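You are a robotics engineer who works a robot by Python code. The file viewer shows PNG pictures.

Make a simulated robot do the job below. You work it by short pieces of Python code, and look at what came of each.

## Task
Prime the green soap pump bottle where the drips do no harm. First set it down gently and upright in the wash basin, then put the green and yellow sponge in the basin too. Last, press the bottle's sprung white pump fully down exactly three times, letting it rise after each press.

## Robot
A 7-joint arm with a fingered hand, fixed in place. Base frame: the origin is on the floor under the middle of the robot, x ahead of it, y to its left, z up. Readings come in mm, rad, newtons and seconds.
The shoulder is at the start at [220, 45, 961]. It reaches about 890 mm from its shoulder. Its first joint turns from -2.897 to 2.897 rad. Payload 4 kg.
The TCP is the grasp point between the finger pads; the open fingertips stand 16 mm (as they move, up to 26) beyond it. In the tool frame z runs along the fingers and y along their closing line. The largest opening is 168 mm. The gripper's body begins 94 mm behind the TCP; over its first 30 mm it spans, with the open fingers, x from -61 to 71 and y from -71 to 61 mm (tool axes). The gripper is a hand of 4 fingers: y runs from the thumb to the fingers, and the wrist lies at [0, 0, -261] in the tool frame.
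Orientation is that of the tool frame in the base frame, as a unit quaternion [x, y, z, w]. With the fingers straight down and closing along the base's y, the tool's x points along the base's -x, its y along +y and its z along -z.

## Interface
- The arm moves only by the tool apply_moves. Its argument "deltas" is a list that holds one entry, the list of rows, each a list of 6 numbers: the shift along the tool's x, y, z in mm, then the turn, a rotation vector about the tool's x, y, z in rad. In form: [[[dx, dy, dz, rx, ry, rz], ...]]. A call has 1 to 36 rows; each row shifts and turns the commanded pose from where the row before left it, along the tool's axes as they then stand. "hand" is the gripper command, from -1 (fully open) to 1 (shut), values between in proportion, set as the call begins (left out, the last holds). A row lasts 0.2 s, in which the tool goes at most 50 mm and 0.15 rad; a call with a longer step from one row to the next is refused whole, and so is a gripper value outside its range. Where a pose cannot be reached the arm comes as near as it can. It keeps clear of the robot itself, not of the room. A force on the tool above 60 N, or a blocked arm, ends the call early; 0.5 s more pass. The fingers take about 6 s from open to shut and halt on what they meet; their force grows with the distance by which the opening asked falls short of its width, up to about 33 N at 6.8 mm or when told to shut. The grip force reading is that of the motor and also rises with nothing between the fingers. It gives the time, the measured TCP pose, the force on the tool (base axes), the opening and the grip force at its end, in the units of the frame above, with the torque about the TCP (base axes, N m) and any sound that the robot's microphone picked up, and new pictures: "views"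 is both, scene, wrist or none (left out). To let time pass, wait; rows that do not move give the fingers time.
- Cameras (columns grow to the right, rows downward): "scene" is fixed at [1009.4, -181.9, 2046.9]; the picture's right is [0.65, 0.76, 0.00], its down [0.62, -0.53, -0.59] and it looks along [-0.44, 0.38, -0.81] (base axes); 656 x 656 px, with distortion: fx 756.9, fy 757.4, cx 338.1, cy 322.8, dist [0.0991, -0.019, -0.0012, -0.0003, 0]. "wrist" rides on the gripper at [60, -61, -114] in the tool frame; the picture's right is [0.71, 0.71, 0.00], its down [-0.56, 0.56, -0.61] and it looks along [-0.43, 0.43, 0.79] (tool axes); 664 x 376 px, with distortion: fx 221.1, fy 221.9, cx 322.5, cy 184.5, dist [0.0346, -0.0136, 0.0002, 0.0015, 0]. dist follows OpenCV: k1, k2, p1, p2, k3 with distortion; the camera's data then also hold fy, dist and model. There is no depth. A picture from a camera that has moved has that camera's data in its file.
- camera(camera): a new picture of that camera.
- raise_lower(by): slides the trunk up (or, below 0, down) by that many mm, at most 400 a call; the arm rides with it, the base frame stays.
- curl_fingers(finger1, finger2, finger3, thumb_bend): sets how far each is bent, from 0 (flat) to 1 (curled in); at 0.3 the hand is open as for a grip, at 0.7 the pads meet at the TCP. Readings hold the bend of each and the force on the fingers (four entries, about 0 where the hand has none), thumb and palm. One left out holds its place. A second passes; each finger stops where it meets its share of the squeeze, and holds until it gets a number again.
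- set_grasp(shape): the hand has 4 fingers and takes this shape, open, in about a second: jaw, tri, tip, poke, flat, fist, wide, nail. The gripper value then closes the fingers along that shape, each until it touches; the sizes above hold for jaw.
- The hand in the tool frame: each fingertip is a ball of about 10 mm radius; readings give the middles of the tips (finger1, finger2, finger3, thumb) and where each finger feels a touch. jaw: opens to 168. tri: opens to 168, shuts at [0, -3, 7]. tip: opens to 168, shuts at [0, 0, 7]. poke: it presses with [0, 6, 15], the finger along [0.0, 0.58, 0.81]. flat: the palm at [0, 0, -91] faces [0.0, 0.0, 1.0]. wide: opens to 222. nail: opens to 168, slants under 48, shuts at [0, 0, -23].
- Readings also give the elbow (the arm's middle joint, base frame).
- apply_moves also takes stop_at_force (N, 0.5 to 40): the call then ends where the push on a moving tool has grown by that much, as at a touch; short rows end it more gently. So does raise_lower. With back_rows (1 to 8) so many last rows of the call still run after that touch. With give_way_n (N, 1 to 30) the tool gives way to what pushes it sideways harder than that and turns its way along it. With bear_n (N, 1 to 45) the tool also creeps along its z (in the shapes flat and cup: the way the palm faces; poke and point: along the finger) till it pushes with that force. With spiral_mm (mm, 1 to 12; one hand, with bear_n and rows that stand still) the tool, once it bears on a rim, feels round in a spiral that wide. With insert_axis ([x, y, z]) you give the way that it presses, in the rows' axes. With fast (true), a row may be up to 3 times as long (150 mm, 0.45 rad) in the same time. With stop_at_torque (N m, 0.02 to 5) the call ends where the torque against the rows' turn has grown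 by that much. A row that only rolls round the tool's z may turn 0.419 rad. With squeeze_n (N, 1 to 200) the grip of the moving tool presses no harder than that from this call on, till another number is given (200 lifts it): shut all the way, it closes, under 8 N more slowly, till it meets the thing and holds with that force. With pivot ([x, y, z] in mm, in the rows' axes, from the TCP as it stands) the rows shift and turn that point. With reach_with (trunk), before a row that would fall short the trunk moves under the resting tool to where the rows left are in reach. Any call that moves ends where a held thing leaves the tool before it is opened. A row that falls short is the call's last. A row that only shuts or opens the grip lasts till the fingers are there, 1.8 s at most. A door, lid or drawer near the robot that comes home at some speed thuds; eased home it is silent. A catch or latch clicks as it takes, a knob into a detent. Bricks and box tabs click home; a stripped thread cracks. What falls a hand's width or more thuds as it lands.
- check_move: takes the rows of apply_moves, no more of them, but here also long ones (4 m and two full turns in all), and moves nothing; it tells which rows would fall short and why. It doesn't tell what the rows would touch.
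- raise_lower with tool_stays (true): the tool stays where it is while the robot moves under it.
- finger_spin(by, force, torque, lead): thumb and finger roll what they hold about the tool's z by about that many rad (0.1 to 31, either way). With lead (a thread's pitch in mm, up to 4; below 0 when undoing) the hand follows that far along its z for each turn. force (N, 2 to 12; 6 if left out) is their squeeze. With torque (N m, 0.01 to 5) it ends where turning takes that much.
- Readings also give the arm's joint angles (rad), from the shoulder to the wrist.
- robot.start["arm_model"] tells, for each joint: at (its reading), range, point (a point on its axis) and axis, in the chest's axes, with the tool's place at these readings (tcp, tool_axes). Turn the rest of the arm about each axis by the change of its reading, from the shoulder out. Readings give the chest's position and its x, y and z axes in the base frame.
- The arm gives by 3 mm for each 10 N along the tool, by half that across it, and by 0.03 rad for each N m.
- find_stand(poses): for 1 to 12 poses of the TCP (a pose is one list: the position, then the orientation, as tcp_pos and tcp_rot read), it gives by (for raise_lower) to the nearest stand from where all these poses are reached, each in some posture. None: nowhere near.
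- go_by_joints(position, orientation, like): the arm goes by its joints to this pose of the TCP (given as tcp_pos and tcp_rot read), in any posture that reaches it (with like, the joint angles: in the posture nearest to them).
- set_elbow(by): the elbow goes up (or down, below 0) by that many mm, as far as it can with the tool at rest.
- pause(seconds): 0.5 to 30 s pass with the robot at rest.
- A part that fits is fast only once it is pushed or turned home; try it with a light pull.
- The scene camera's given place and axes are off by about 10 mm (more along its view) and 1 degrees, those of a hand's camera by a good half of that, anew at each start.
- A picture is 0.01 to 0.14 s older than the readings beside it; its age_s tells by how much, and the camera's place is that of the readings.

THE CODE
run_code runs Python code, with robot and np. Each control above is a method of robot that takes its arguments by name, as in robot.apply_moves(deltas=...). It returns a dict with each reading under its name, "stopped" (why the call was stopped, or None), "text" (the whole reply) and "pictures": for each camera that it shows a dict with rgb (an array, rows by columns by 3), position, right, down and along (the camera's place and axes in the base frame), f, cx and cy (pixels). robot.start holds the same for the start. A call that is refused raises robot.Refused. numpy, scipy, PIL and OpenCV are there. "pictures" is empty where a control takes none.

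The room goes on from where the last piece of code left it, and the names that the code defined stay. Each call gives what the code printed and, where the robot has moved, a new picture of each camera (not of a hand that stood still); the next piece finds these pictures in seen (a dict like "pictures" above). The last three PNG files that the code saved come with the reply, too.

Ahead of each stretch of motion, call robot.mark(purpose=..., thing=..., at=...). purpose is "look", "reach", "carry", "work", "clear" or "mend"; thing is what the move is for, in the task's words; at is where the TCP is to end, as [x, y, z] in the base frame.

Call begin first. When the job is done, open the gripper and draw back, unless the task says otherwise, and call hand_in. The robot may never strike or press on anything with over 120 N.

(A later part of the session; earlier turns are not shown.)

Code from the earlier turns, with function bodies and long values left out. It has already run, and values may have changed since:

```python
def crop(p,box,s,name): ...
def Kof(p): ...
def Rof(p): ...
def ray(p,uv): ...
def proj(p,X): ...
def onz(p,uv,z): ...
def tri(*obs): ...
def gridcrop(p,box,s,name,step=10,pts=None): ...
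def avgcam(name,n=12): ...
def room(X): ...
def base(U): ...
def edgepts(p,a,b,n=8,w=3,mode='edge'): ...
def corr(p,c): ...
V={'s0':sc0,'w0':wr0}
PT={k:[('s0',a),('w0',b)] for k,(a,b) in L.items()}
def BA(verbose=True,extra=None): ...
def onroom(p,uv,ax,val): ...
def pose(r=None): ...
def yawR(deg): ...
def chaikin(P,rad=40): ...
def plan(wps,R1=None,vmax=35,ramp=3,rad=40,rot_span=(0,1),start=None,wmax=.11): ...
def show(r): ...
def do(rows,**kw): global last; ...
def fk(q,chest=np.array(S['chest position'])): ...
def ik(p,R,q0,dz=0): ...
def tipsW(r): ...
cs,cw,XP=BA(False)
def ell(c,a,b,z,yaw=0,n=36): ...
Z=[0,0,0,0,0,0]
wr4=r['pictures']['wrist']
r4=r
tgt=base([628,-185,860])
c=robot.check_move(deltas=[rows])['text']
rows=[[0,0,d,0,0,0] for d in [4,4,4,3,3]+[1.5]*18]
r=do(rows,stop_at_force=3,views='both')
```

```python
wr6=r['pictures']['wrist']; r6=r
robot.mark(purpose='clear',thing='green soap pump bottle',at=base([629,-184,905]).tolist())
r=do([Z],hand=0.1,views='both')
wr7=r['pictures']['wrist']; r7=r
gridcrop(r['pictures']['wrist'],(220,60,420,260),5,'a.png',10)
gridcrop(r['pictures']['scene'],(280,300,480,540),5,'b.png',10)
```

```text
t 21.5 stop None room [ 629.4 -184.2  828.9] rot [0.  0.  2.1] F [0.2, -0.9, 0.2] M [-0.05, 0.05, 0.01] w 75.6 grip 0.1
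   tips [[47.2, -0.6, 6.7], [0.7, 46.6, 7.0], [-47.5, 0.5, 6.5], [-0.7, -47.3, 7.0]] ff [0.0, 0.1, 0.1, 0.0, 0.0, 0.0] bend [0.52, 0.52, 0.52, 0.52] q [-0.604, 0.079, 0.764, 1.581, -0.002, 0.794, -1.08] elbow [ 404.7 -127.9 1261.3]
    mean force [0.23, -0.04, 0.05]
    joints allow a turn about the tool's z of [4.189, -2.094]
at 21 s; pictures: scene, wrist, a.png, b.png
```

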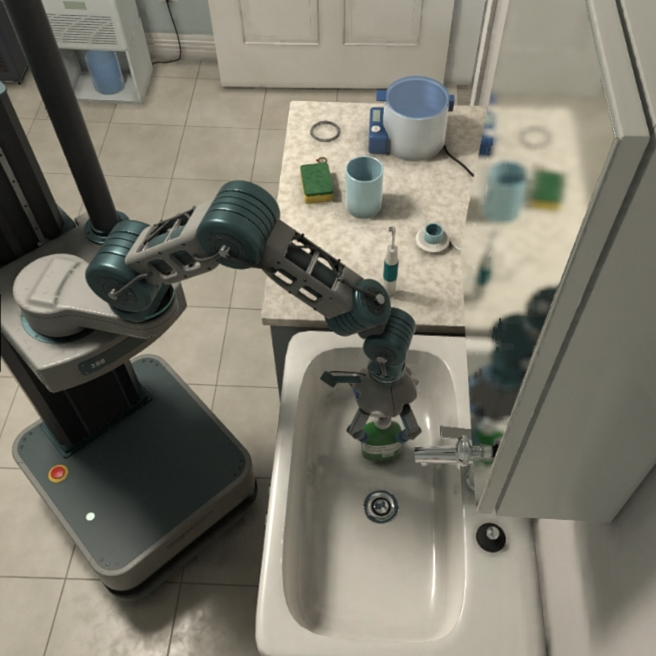

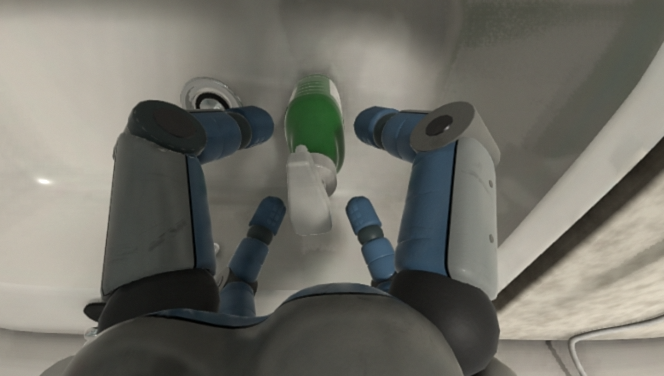

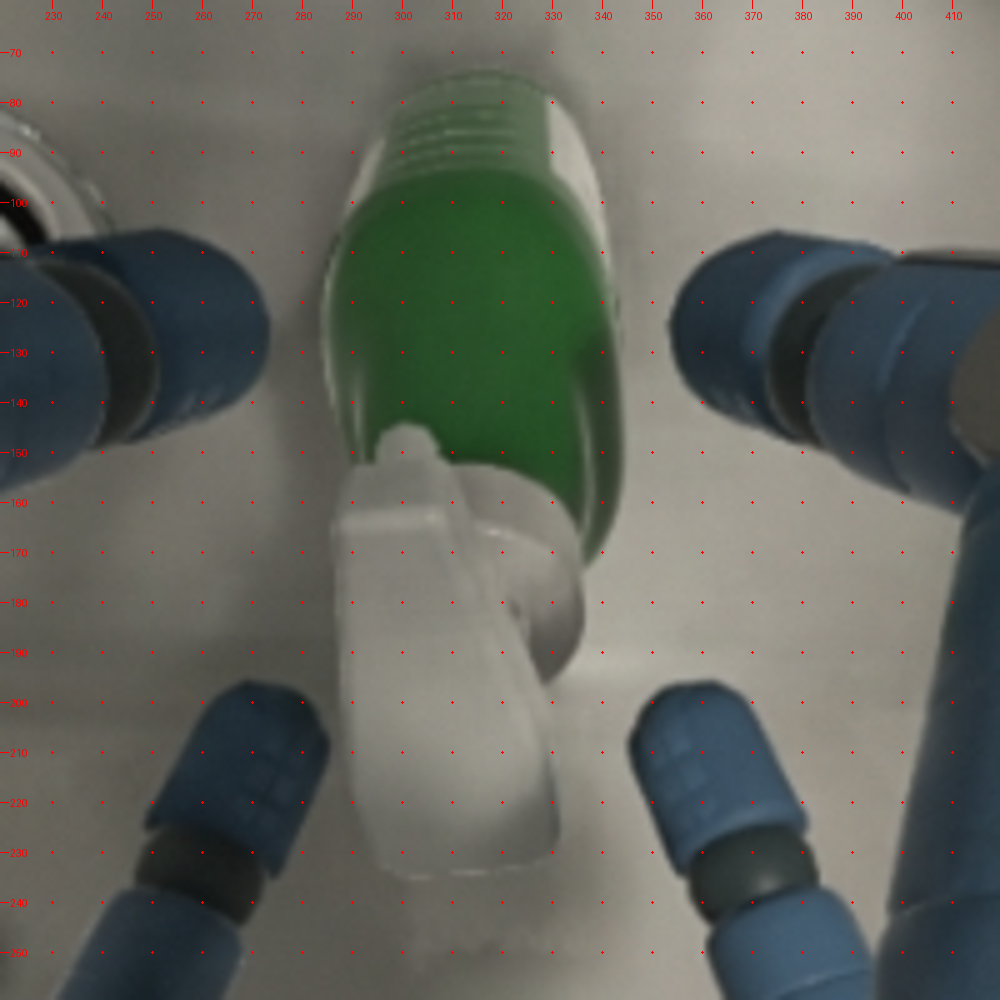

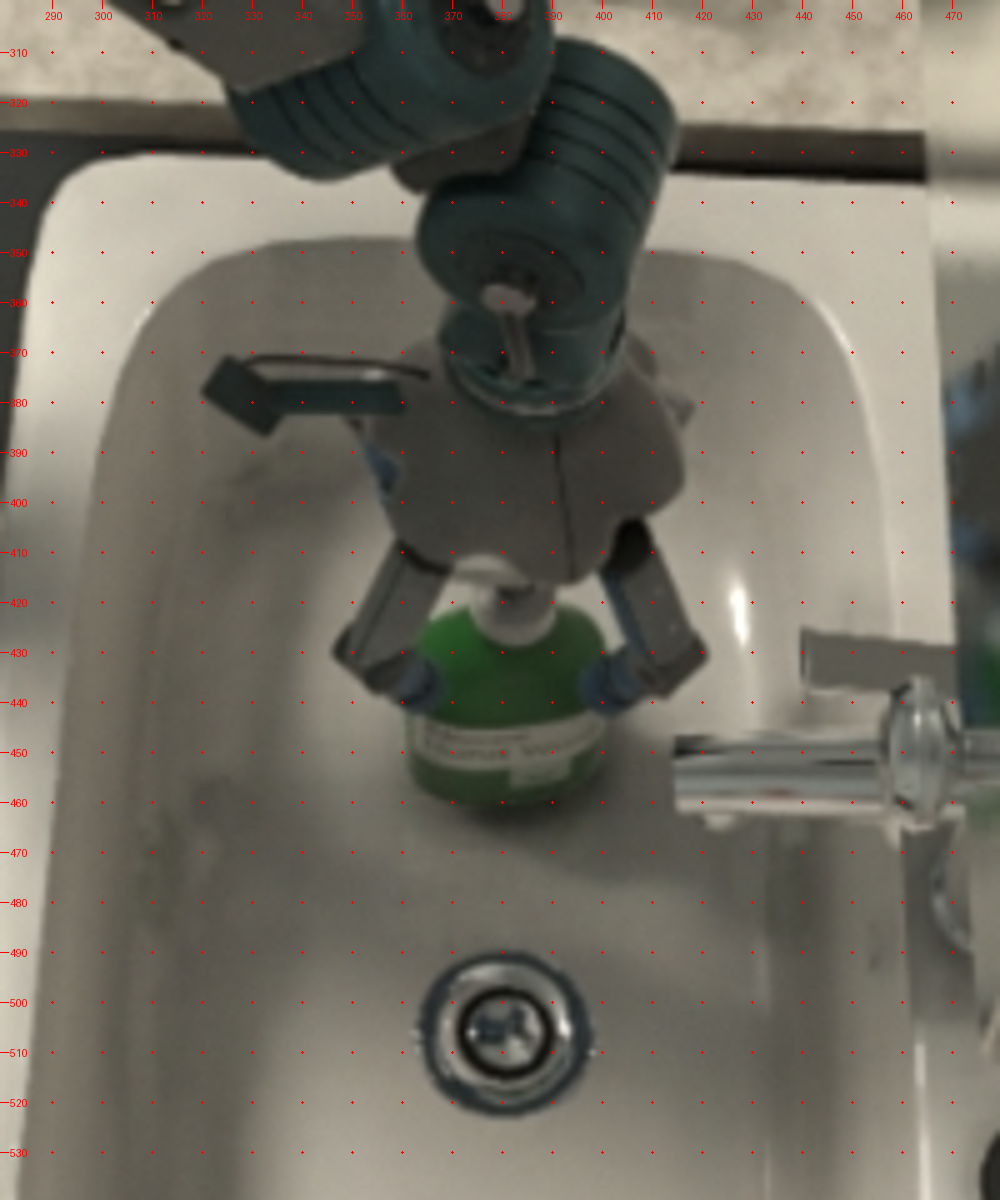

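```python
tgt=base([467,384,975])
rows=plan([base([629,-184,935]),base([480,20,995]),base([462,320,998]),tgt],yawR(-33),vmax=38,ramp=4,rad=45,rot_span=(.15,.9))
c=robot.check_move(deltas=[rows])['text'];print(len(rows),c)
if c.startswith('every'):
    robot.mark(purpose='reach',thing='green and yellow sponge',at=tgt.tolist())
    r=do(rows,hand=-0.33,views='both')
    wr8=r['pictures']['wrist']; r8=r; sc8=r['pictures']['scene']
    gridcrop(wr8,(200,20,440,220),5,'a.png',10,proj(corr(wr8,cw),np.array([XP[k] for k in ('sp_fl','sp_fr','sp_bl','sp_br','gem','cup')])))
    gridcrop(sc8,(330,380,440,480),9,'b.png',10)
```

```text
23 every row is in reach
fingertips at the last pose, as now bent (base frame): [[18.0, 625.0, 969.0], [83.0, 639.0, 969.0], [97.0, 574.0, 970.0], [32.0, 560.0, 969.0]]
t 26.4 stop None room [463.5 384.6 975.7] rot [  0.2  -0.1 -32.8] F [0.2, -0.2, 0.9] M [0.0, 0.0, 0.0] w 110.8 grip 0.1
   tips [[65.4, -0.4, 6.7], [0.6, 65.1, 7.1], [-64.4, -0.1, 5.7], [-0.4, -65.1, 7.0]] ff [0.1, 0.0, 0.0, 0.0, 0.1, 0.0] bend [0.44, 0.44, 0.44, 0.44] q [-1.557, -0.035, 0.487, 1.48, 0.01, 1.171, 0.583] elbow [ 266.8  186.  1314.1]
    joints allow a turn about the tool's z of [2.094, -3.665]
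at 26 s; pictures: scene, wrist, a.png, b.png
```

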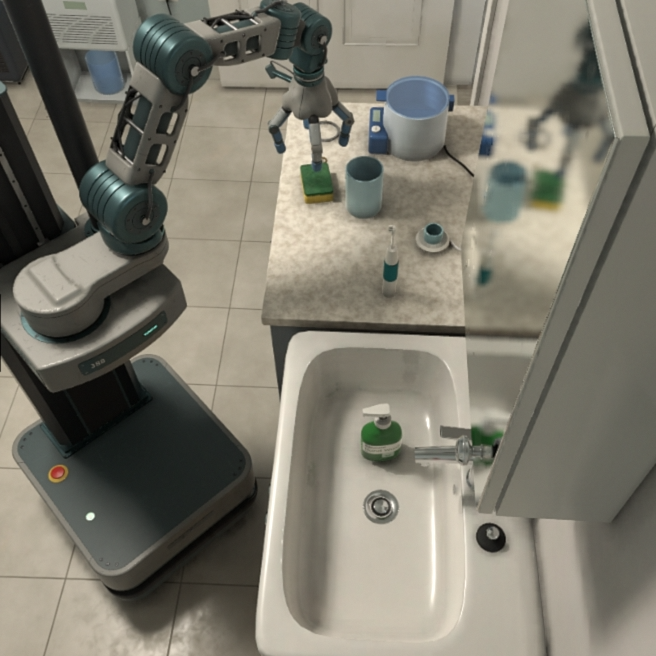

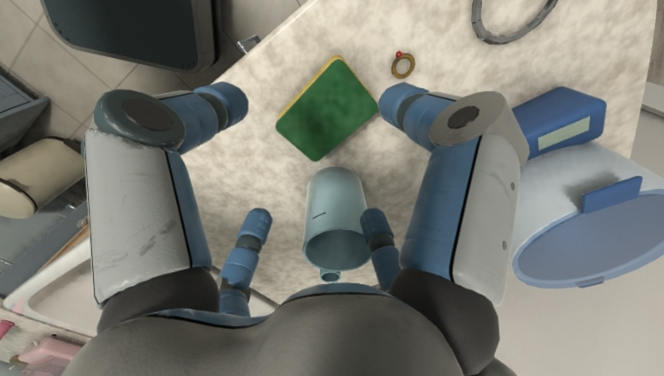

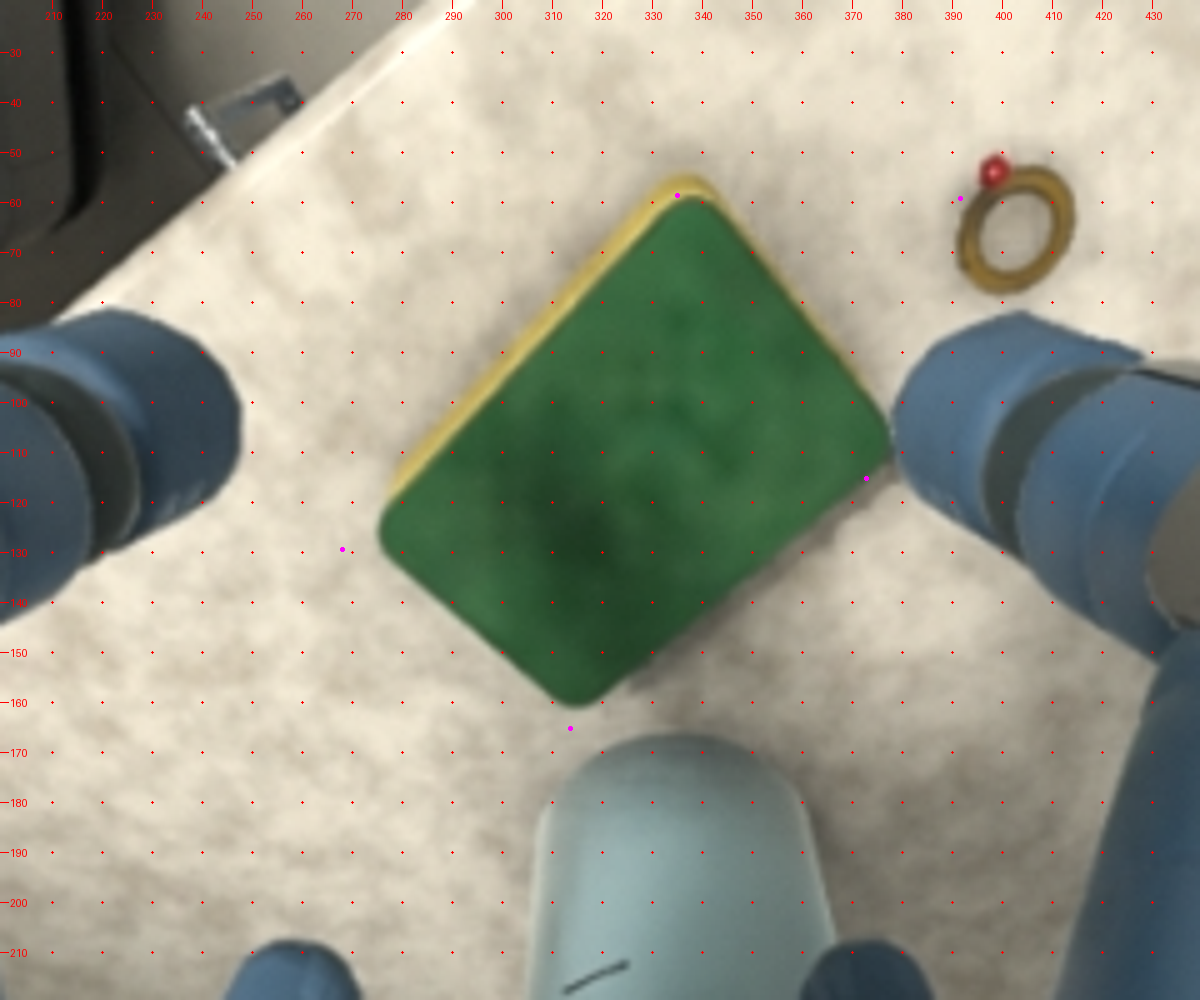

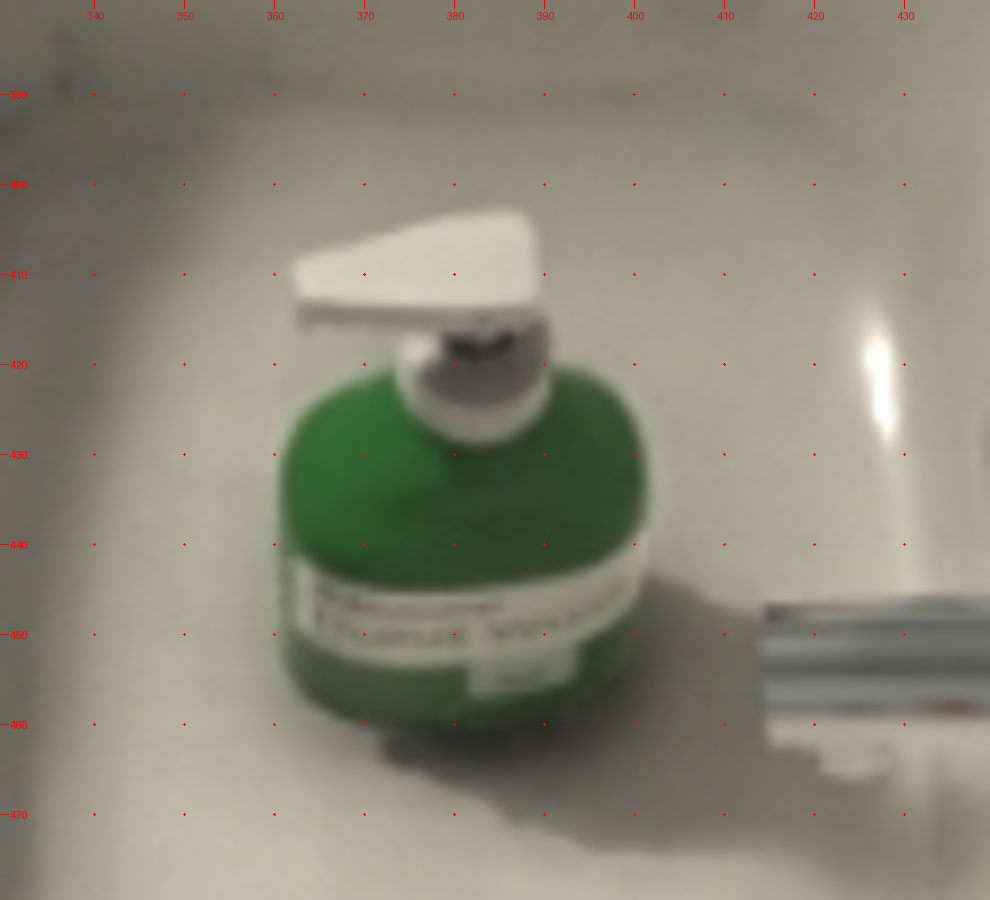

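```python
V['w8']=wr8
for k,uv in {'sp_fl':(273,126),'sp_fr':(315,163.3),'sp_bl':(338.3,55.5),'sp_br':(380.5,109),'gem':(398.4,53.8),'cup':(337,250),'chg':(330.5,277)}.items(): PT[k].append(('w8',uv))
PT['ring']=[('s0',(322,160)),('w8',(402.5,65.5))]
cs2,cw2,XP2=BA(False); print(cs2,cw2)
for k in XP2: print(k,room(XP2[k]), proj(corr(wr8,cw2),XP2[k]))
w8=corr(wr8,cw2)
for z in (866,870,874):
    Q=np.array([room(onz(w8,uv,z)) for uv in [(273,126),(315,163.3),(380.5,109),(338.3,55.5)]])
    a=(Q[1]-Q[0]+Q[2]-Q[3])/2;b=(Q[3]-Q[0]+Q[2]-Q[1])/2
    print(z,Q.mean(0),np.linalg.norm(a),np.linalg.norm(b),np.degrees(np.arctan2(a[1],a[0])),np.degrees(np.arctan2(b[1],b[0])))
print('ring',room(onz(w8,(402.5,65.5),842)),room(onz(w8,(391,70),842)))
gridcrop(sc8,(250,80,400,230),7,'a.png',10,proj(corr(sc8,cs2),tipsW(r8)))
```

```text
[  7.6   9.4 -13.3   0.    0.4   1.4] [ 4.   0.1 -1.6 -0.5  0.3 -0.1]
drain [ 631.8 -300.4  701.9] [[159.1 259.5]]
sp_fl [447.9 338.2 867.6] [[272.9 125.9]]
sp_fr [509.8 350.8 870.7] [[315.  163.4]]
sp_bl [429.1 429.2 869.5] [[338.4  55.6]]
sp_br [491.7 441.5 870.7] [[380.4 109.1]]
cup [573.9 338.8 948.5] [[337.3 250.4]]
gem [463.6 477.8 843.9] [[398.3  53.8]]
knob [596.1 522.8 900.3] [[503.6 162.1]]
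overflow [ 761.7 -299.   792.5] [[182.2 307.1]]
chg [726.  239.4 878.5] [[330.  276.9]]
head_rn [ 729.7   85.3 1004.4] [[252.4 380.9]]
head_rf [ 727.2  107.1 1003. ] [[261.7 377.6]]
tbtop [ 634.8   99.7 1031.6] [[203.  393.1]]
tbneck [636.2  99.8 973.2] [[220.3 339.2]]
collartop [717.2  95.  968.3] [[256.6 350.3]]
ring [475.7 477.8 843. ] [[402.4  65.4]]
866 [471.  389.4 866. ] 65.13830574042812 93.94599757701349 10.672432835491422 101.40351183895774
870 [469.6 390.2 870. ] 63.97946588785135 92.27465588728408 10.67243283549139 101.40351183895773
874 [468.2 391.  874. ] 62.820626035274636 90.60331419755461 10.672432835491373 101.40351183895771
ring [476.1 478.1 842. ] [473.7 467.  842. ]
at 26 s; pictures: a.png
```

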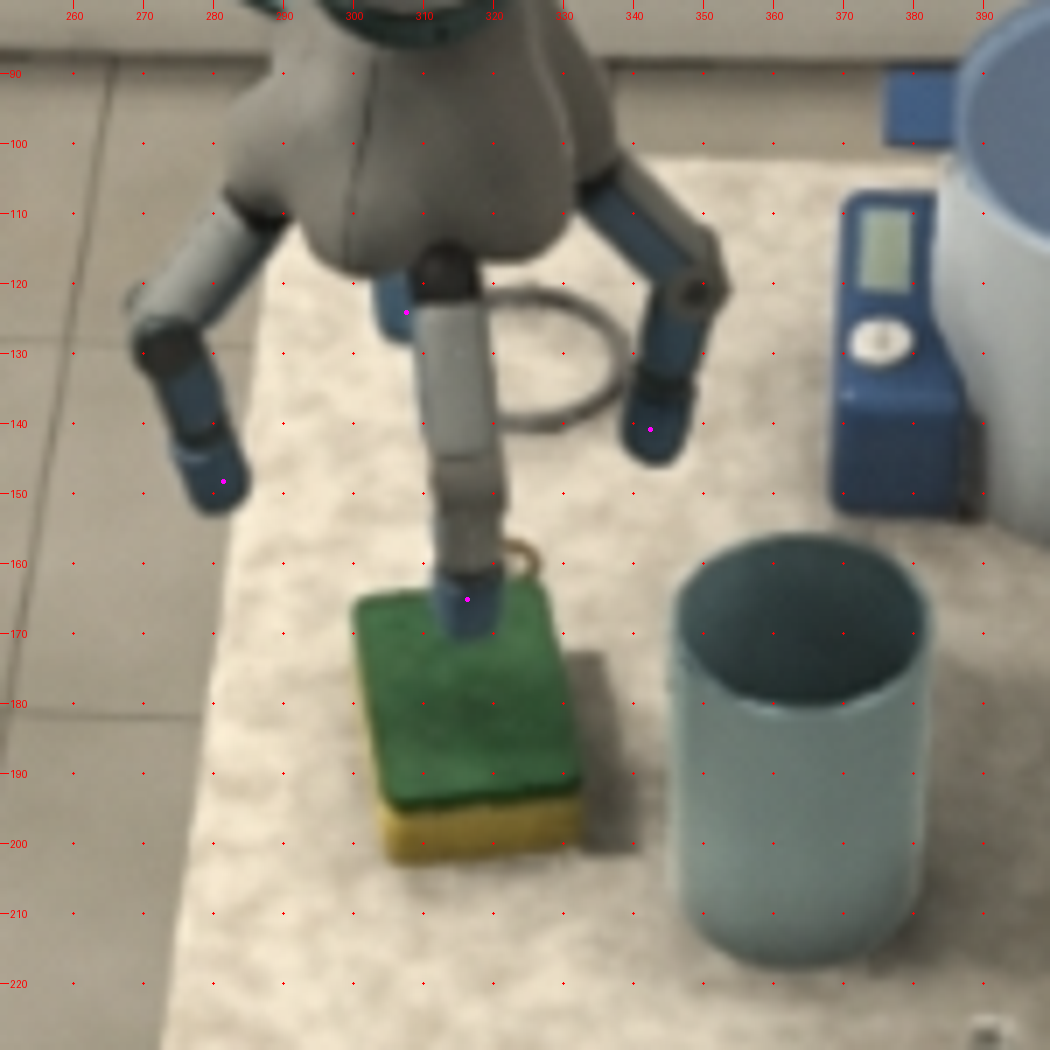

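```python
cs,cw,XP=cs2,cw2,XP2
tgt=base([469.3,390,864.5])
robot.mark(purpose='reach',thing='green and yellow sponge',at=tgt.tolist())
r=do(plan([tgt],yawR(-34),vmax=22,ramp=3),views='both')
gridcrop(r['pictures']['wrist'],(150,40,480,300),3.5,'c.png',20)
if r['stopped'] is None and max(r['finger forces'])<1.5 and np.linalg.norm(r['contact_force'])<3:
    r=do([Z,Z,Z],hand=1,squeeze_n=8,views='both')
gridcrop(r['pictures']['wrist'],(150,40,480,300),3.5,'a.png',20)
gridcrop(r['pictures']['scene'],(250,80,400,230),7,'b.png',10)
```

```text
t 28.6 stop None room [471.9 388.3 866.6] rot [  0.   -0.1 -33.8] F [-0.4, -0.5, -1.4] M [-0.04, 0.0, -0.01] w 110.8 grip 0.1
   tips [[65.4, -0.4, 6.7], [0.6, 65.1, 7.1], [-64.4, -0.1, 5.7], [-0.4, -65.1, 7.0]] ff [0.0, 0.1, 0.0, 0.0, 0.0, 0.1] bend [0.44, 0.44, 0.44, 0.44] q [-1.538, -0.047, 0.696, 1.55, 0.002, 0.894, 0.606] elbow [ 299.6  212.9 1277.1]
    joints allow a turn about the tool's z of [2.269, -3.665]
t 32.5 stop None room [469.4 388.3 867.1] rot [  0.   -0.1 -33.8] F [-0.3, -0.8, -0.2] M [0.04, 0.01, -0.03] w 51.6 grip 8.0
   tips [[40.6, -0.1, 6.6], [-0.6, 24.0, 4.6], [-46.3, 0.8, 6.2], [0.3, -29.5, 5.8]] ff [0.0, 0.0, 0.1, 0.0, 0.0, 0.0] bend [0.56, 0.63, 0.53, 0.6] q [-1.539, -0.049, 0.695, 1.553, 0.0, 0.892, 0.606] elbow [ 300.   211.2 1276.6]
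    mean force [0.05, 0.01, 0.29]
    joints allow a turn about the tool's z of [2.269, -3.665]
at 32 s; pictures: scene, wrist, c.png, a.png, b.png
```

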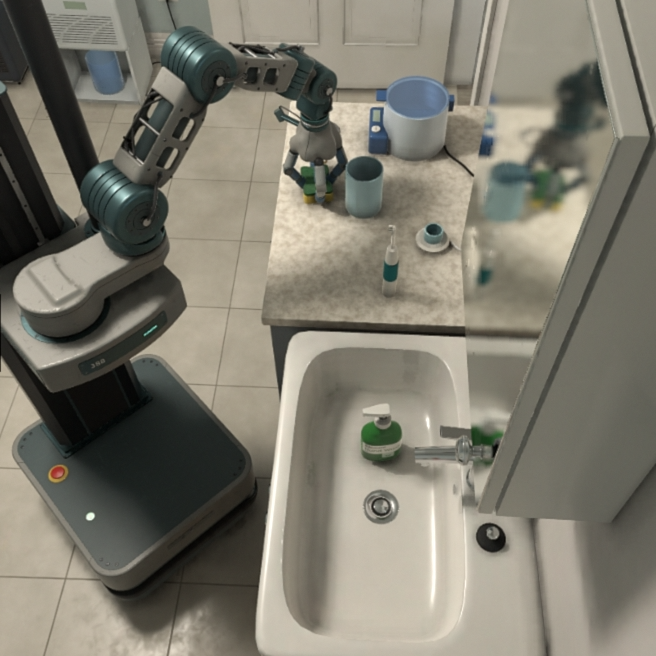

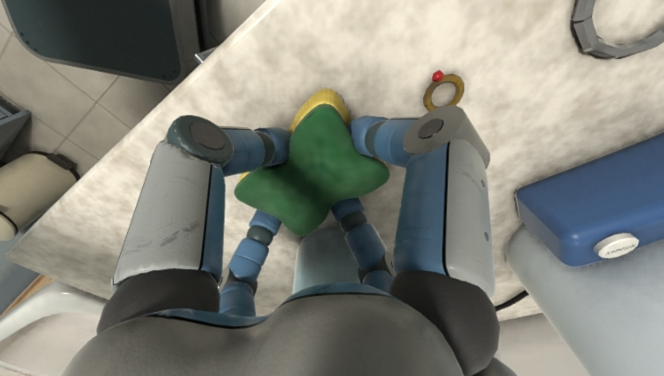

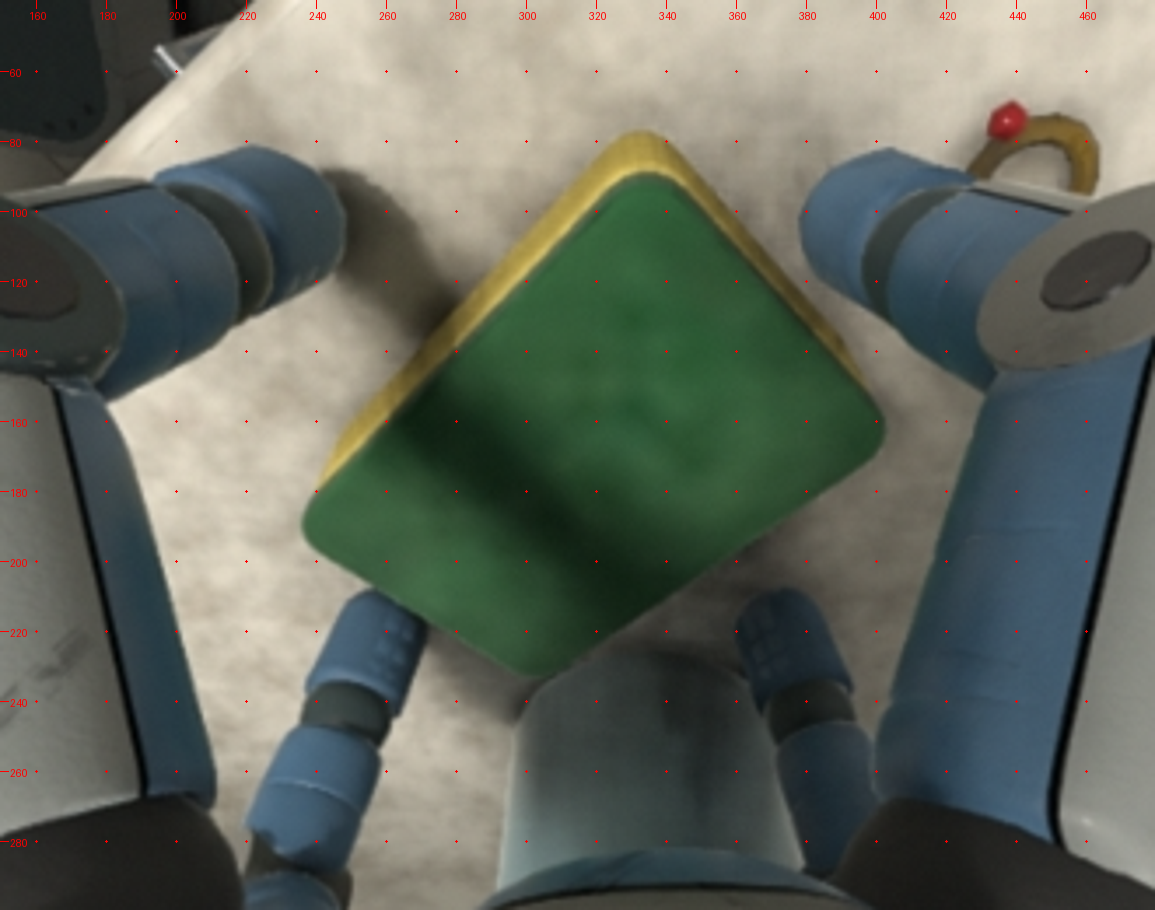

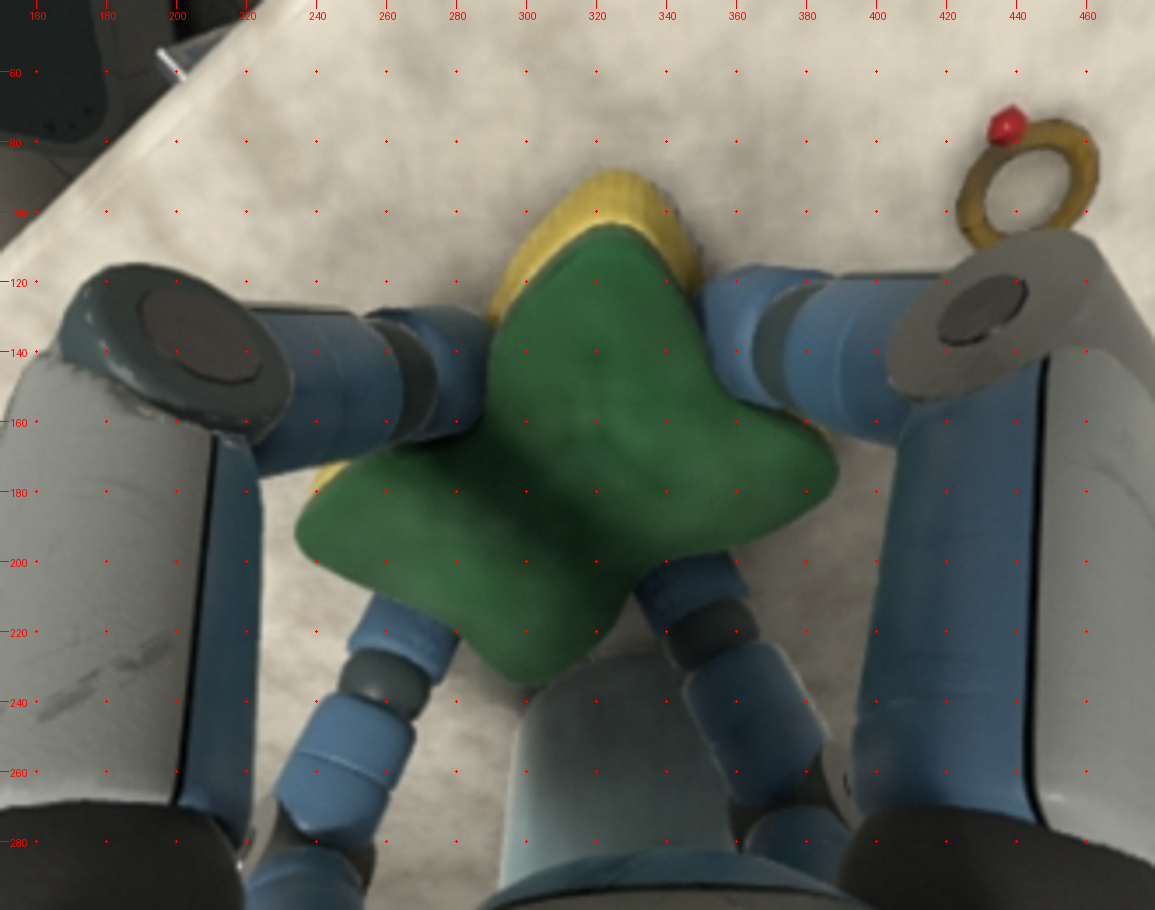

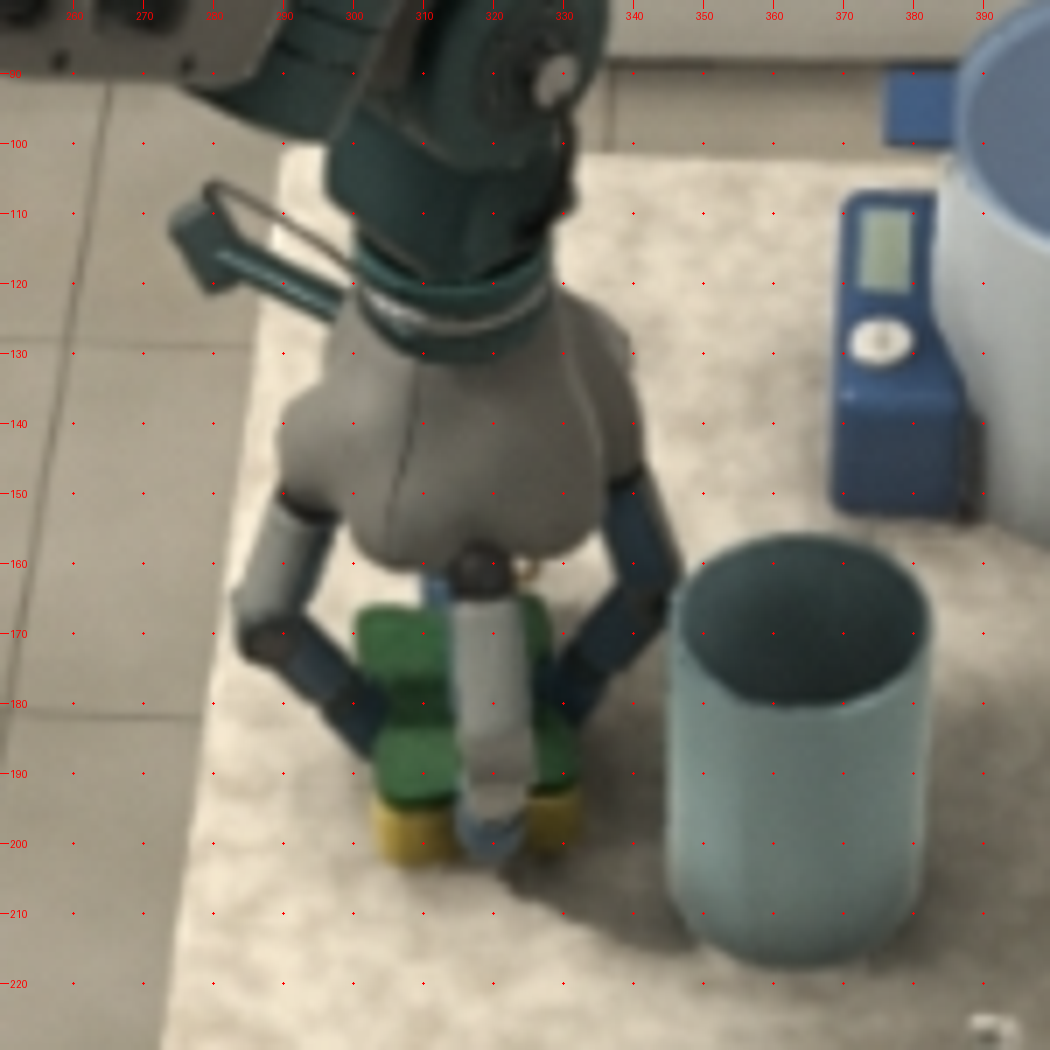

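```python
tgt=base([612,-408,748])
rows=plan([base([466,388,995]),base([470,100,985]),base([525,-270,940]),base([606,-408,880]),tgt],yawR(-34),vmax=40,ramp=4,rad=50)
c=robot.check_move(deltas=[rows])['text'];print(len(rows),c)
if c.startswith('every'):
    robot.mark(purpose='carry',thing='green and yellow sponge',at=base([612,-408,729]).tolist())
    r=do(rows,views='both')
    gridcrop(r['pictures']['wrist'],(150,40,480,300),3.5,'a.png',20)
    gridcrop(r['pictures']['scene'],(260,380,500,656),4,'b.png',20)
```

```text
31 every row is in reach
fingertips at the last pose, as now bent (base frame): [[687.0, 166.0, 737.0], [733.0, 164.0, 738.0], [758.0, 118.0, 737.0], [704.0, 120.0, 737.0]]
t 39.2 stop None room [ 611.4 -407.4  741.5] rot [  0.    0.3 -34.2] F [-0.2, -0.1, 0.2] M [0.05, -0.02, 0.03] w 47.2 grip 8.4
   tips [[38.1, -0.5, 6.4], [-0.6, 22.8, 6.3], [-44.8, 0.2, 6.1], [0.1, -27.6, 5.1]] ff [0.1, 0.1, 0.0, 0.0, 0.0, 0.1] bend [0.57, 0.64, 0.53, 0.61] q [-0.279, 0.087, 1.258, 0.955, -0.005, 0.932, -0.775] elbow [ 404.9 -268.1 1146.5]
    joints allow a turn about the tool's z of [3.84, -2.269]
at 39 s; pictures: scene, wrist, a.png, b.png
```

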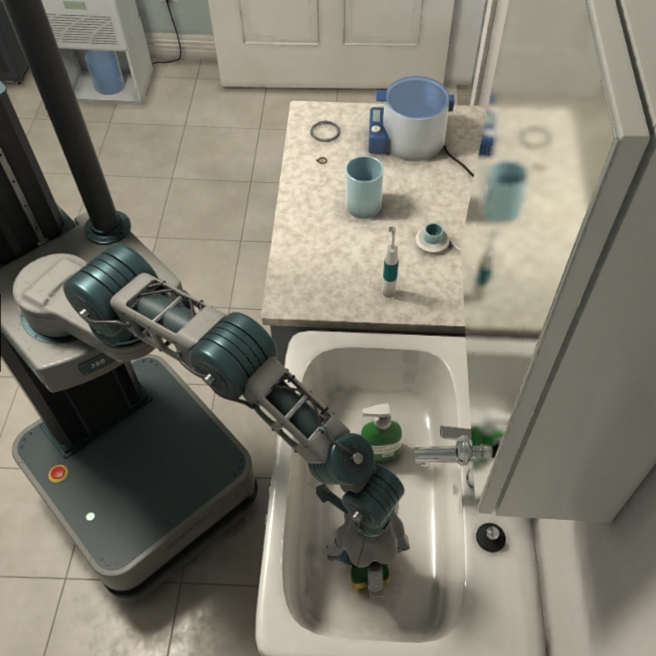

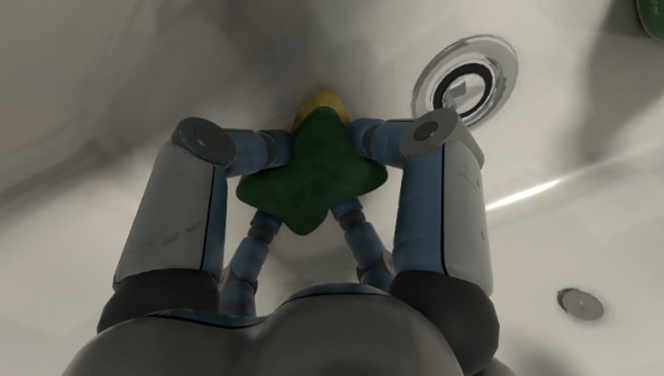

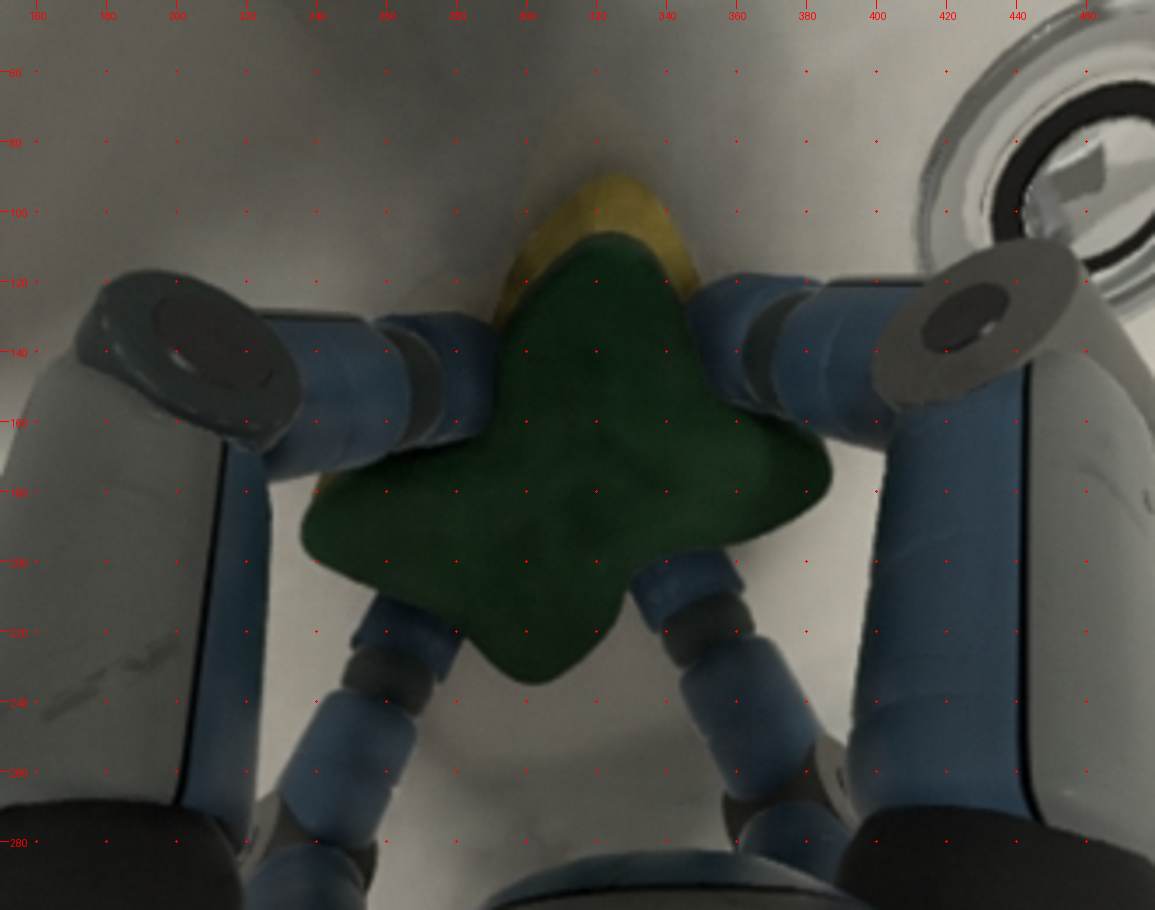

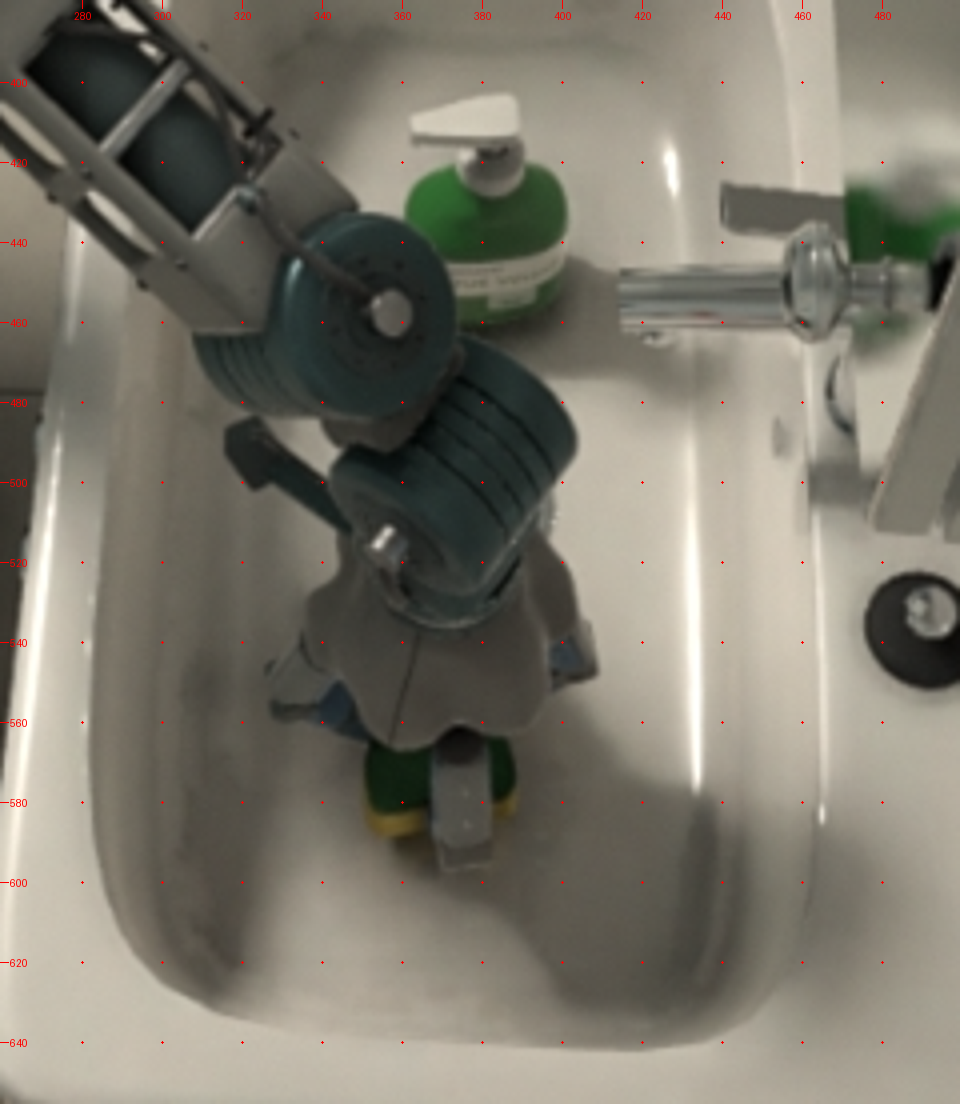

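```python
r=do([[0,0,d,0,0,0] for d in [3,3.5,3,2,1.5,1]],stop_at_force=2.5)
robot.mark(purpose='clear',thing='green and yellow sponge',at=list(r['tcp_pos']))
r=do([Z],hand=-0.33,views='both')
gridcrop(r['pictures']['wrist'],(150,40,480,300),3.5,'a.png',20)
gridcrop(r['pictures']['scene'],(260,380,500,656),4,'b.png',20)
```

```text
t 40.8 stop None room [ 610.3 -406.5  731.1] rot [  0.    0.3 -34.2] F [0.4, -0.2, 0.2] M [0.0, -0.02, -0.01] w 47.2 grip 8.2
   tips [[38.1, -0.5, 6.4], [-0.6, 22.8, 6.3], [-44.8, 0.2, 6.1], [0.1, -27.6, 5.1]] ff [0.0, 0.0, 0.0, 0.0, 0.1, 0.1] bend [0.57, 0.64, 0.53, 0.61] q [-0.278, 0.086, 1.288, 0.944, -0.005, 0.911, -0.777] elbow [ 402.6 -272.2 1139.8]
    joints allow a turn about the tool's z of [3.84, -2.269]
t 41.9 stop None room [ 610.3 -406.5  731.1] rot [  0.    0.3 -34.2] F [0.7, 0.7, 0.7] M [-0.03, -0.03, 0.02] w 111.1 grip 0.0
   tips [[65.8, -0.6, 5.9], [0.2, 66.6, 6.3], [-65.8, -0.3, 5.6], [0.1, -65.6, 6.0]] ff [0.0, 0.0, 0.0, 0.1, 0.1, 0.1] bend [0.43, 0.43, 0.43, 0.44] q [-0.278, 0.086, 1.29, 0.944, -0.005, 0.911, -0.777] elbow [ 402.6 -272.2 1139.8]
    mean force [0.0, -0.11, 0.08]
    joints allow a turn about the tool's z of [3.84, -2.269]
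at 42 s; pictures: scene, wrist, a.png, b.png
```

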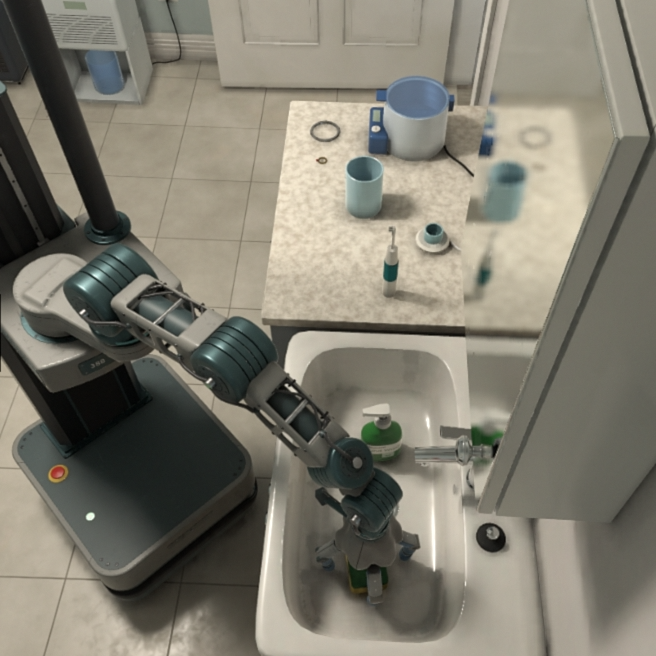

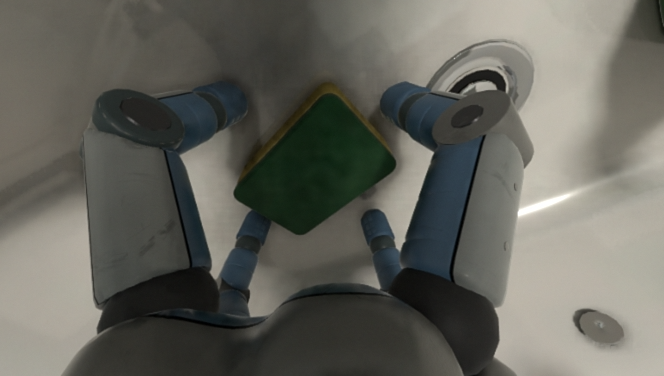

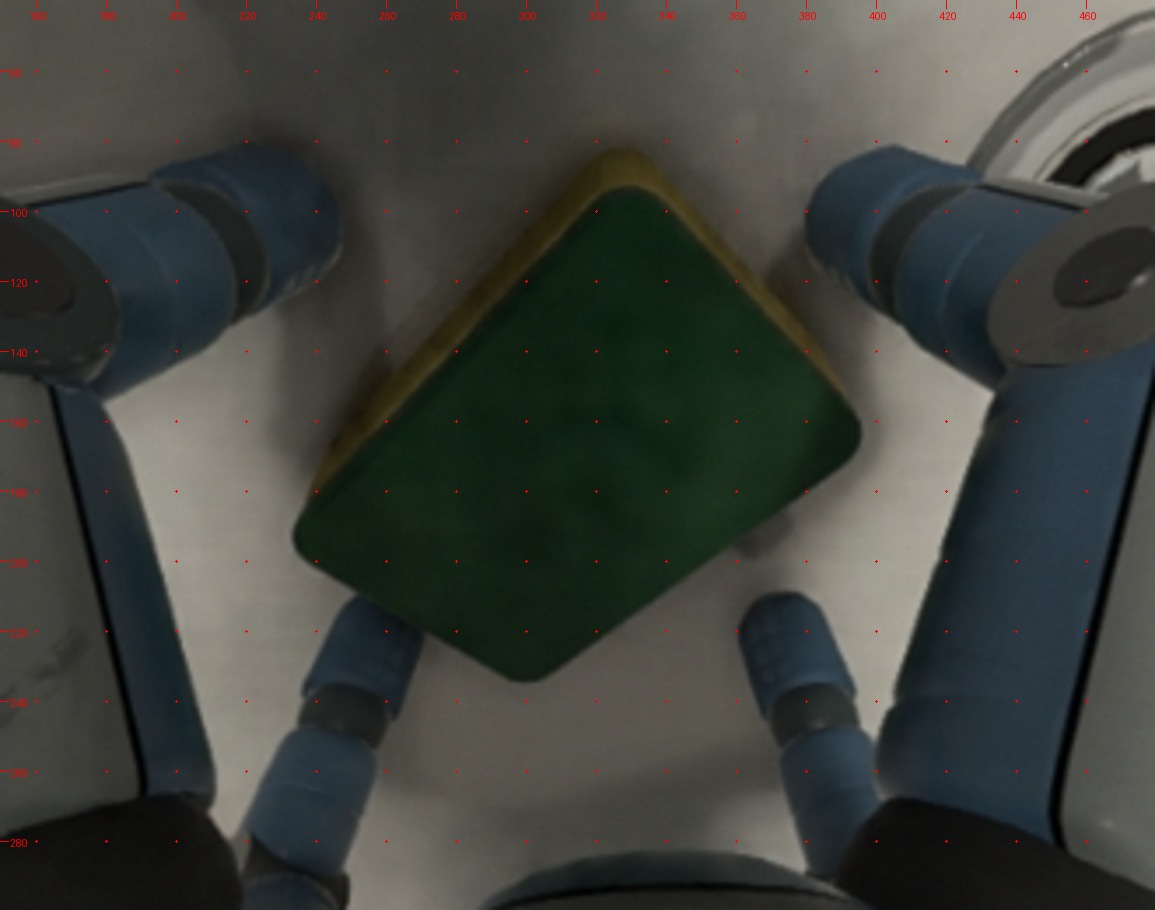

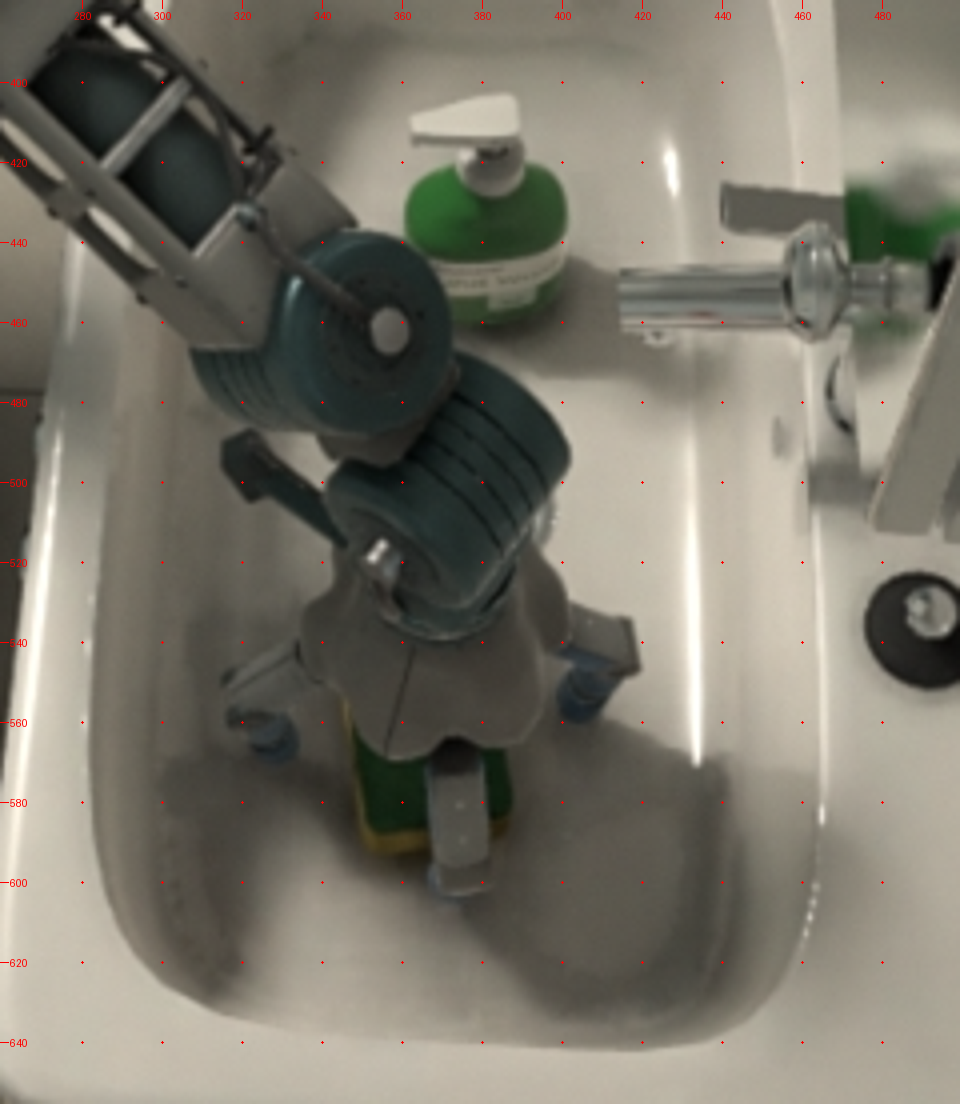

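```python
w7=corr(wr7,cw); s8=corr(sc8,cs); w4=corr(wr4,cw)
for k,a,b in [('rn',(294.5,236),(389.7,413.3)),('rf',(332,232.5),(388.5,402.3)),('noz',(297.5,163.5),(362.3,410.5))]:
    X,e=tri((w7,a),(s8,b)); print(k,room(X),e, room(onz(w7,a,864)),room(onz(s8,b,864)))
# same corners while gripped on the counter, relative to the felt collar centre
p4,R4=pose(r4); cc=room(p4+R4.apply(np.mean(r4['touch'],0)))
print(cc,[room(onz(w4,a,1004))-cc for a in [(299.5,235.5),(337.5,232),(302.5,162)]])
```

```text
rn [ 640.9 -194.4  864. ] [0.0, 0.0] [ 640.8 -194.4  864. ] [ 640.9 -194.4  864. ]
rf [ 638.1 -173.   863.8] [0.9, 0.9] [ 637.  -173.9  864. ] [ 638.4 -172.1  864. ]
noz [ 592.2 -191.5  864.9] [0.3, 0.3] [ 593.1 -191.4  864. ] [ 592.  -191.2  864. ]
[718.1  93.5 961.9] [array([13.8, -7.2, 42.1]), array([10. , 13.9, 42.1]), array([-35. ,  -4.8,  42.1])]
at 42 s; pictures: none, as the robot has not moved
```

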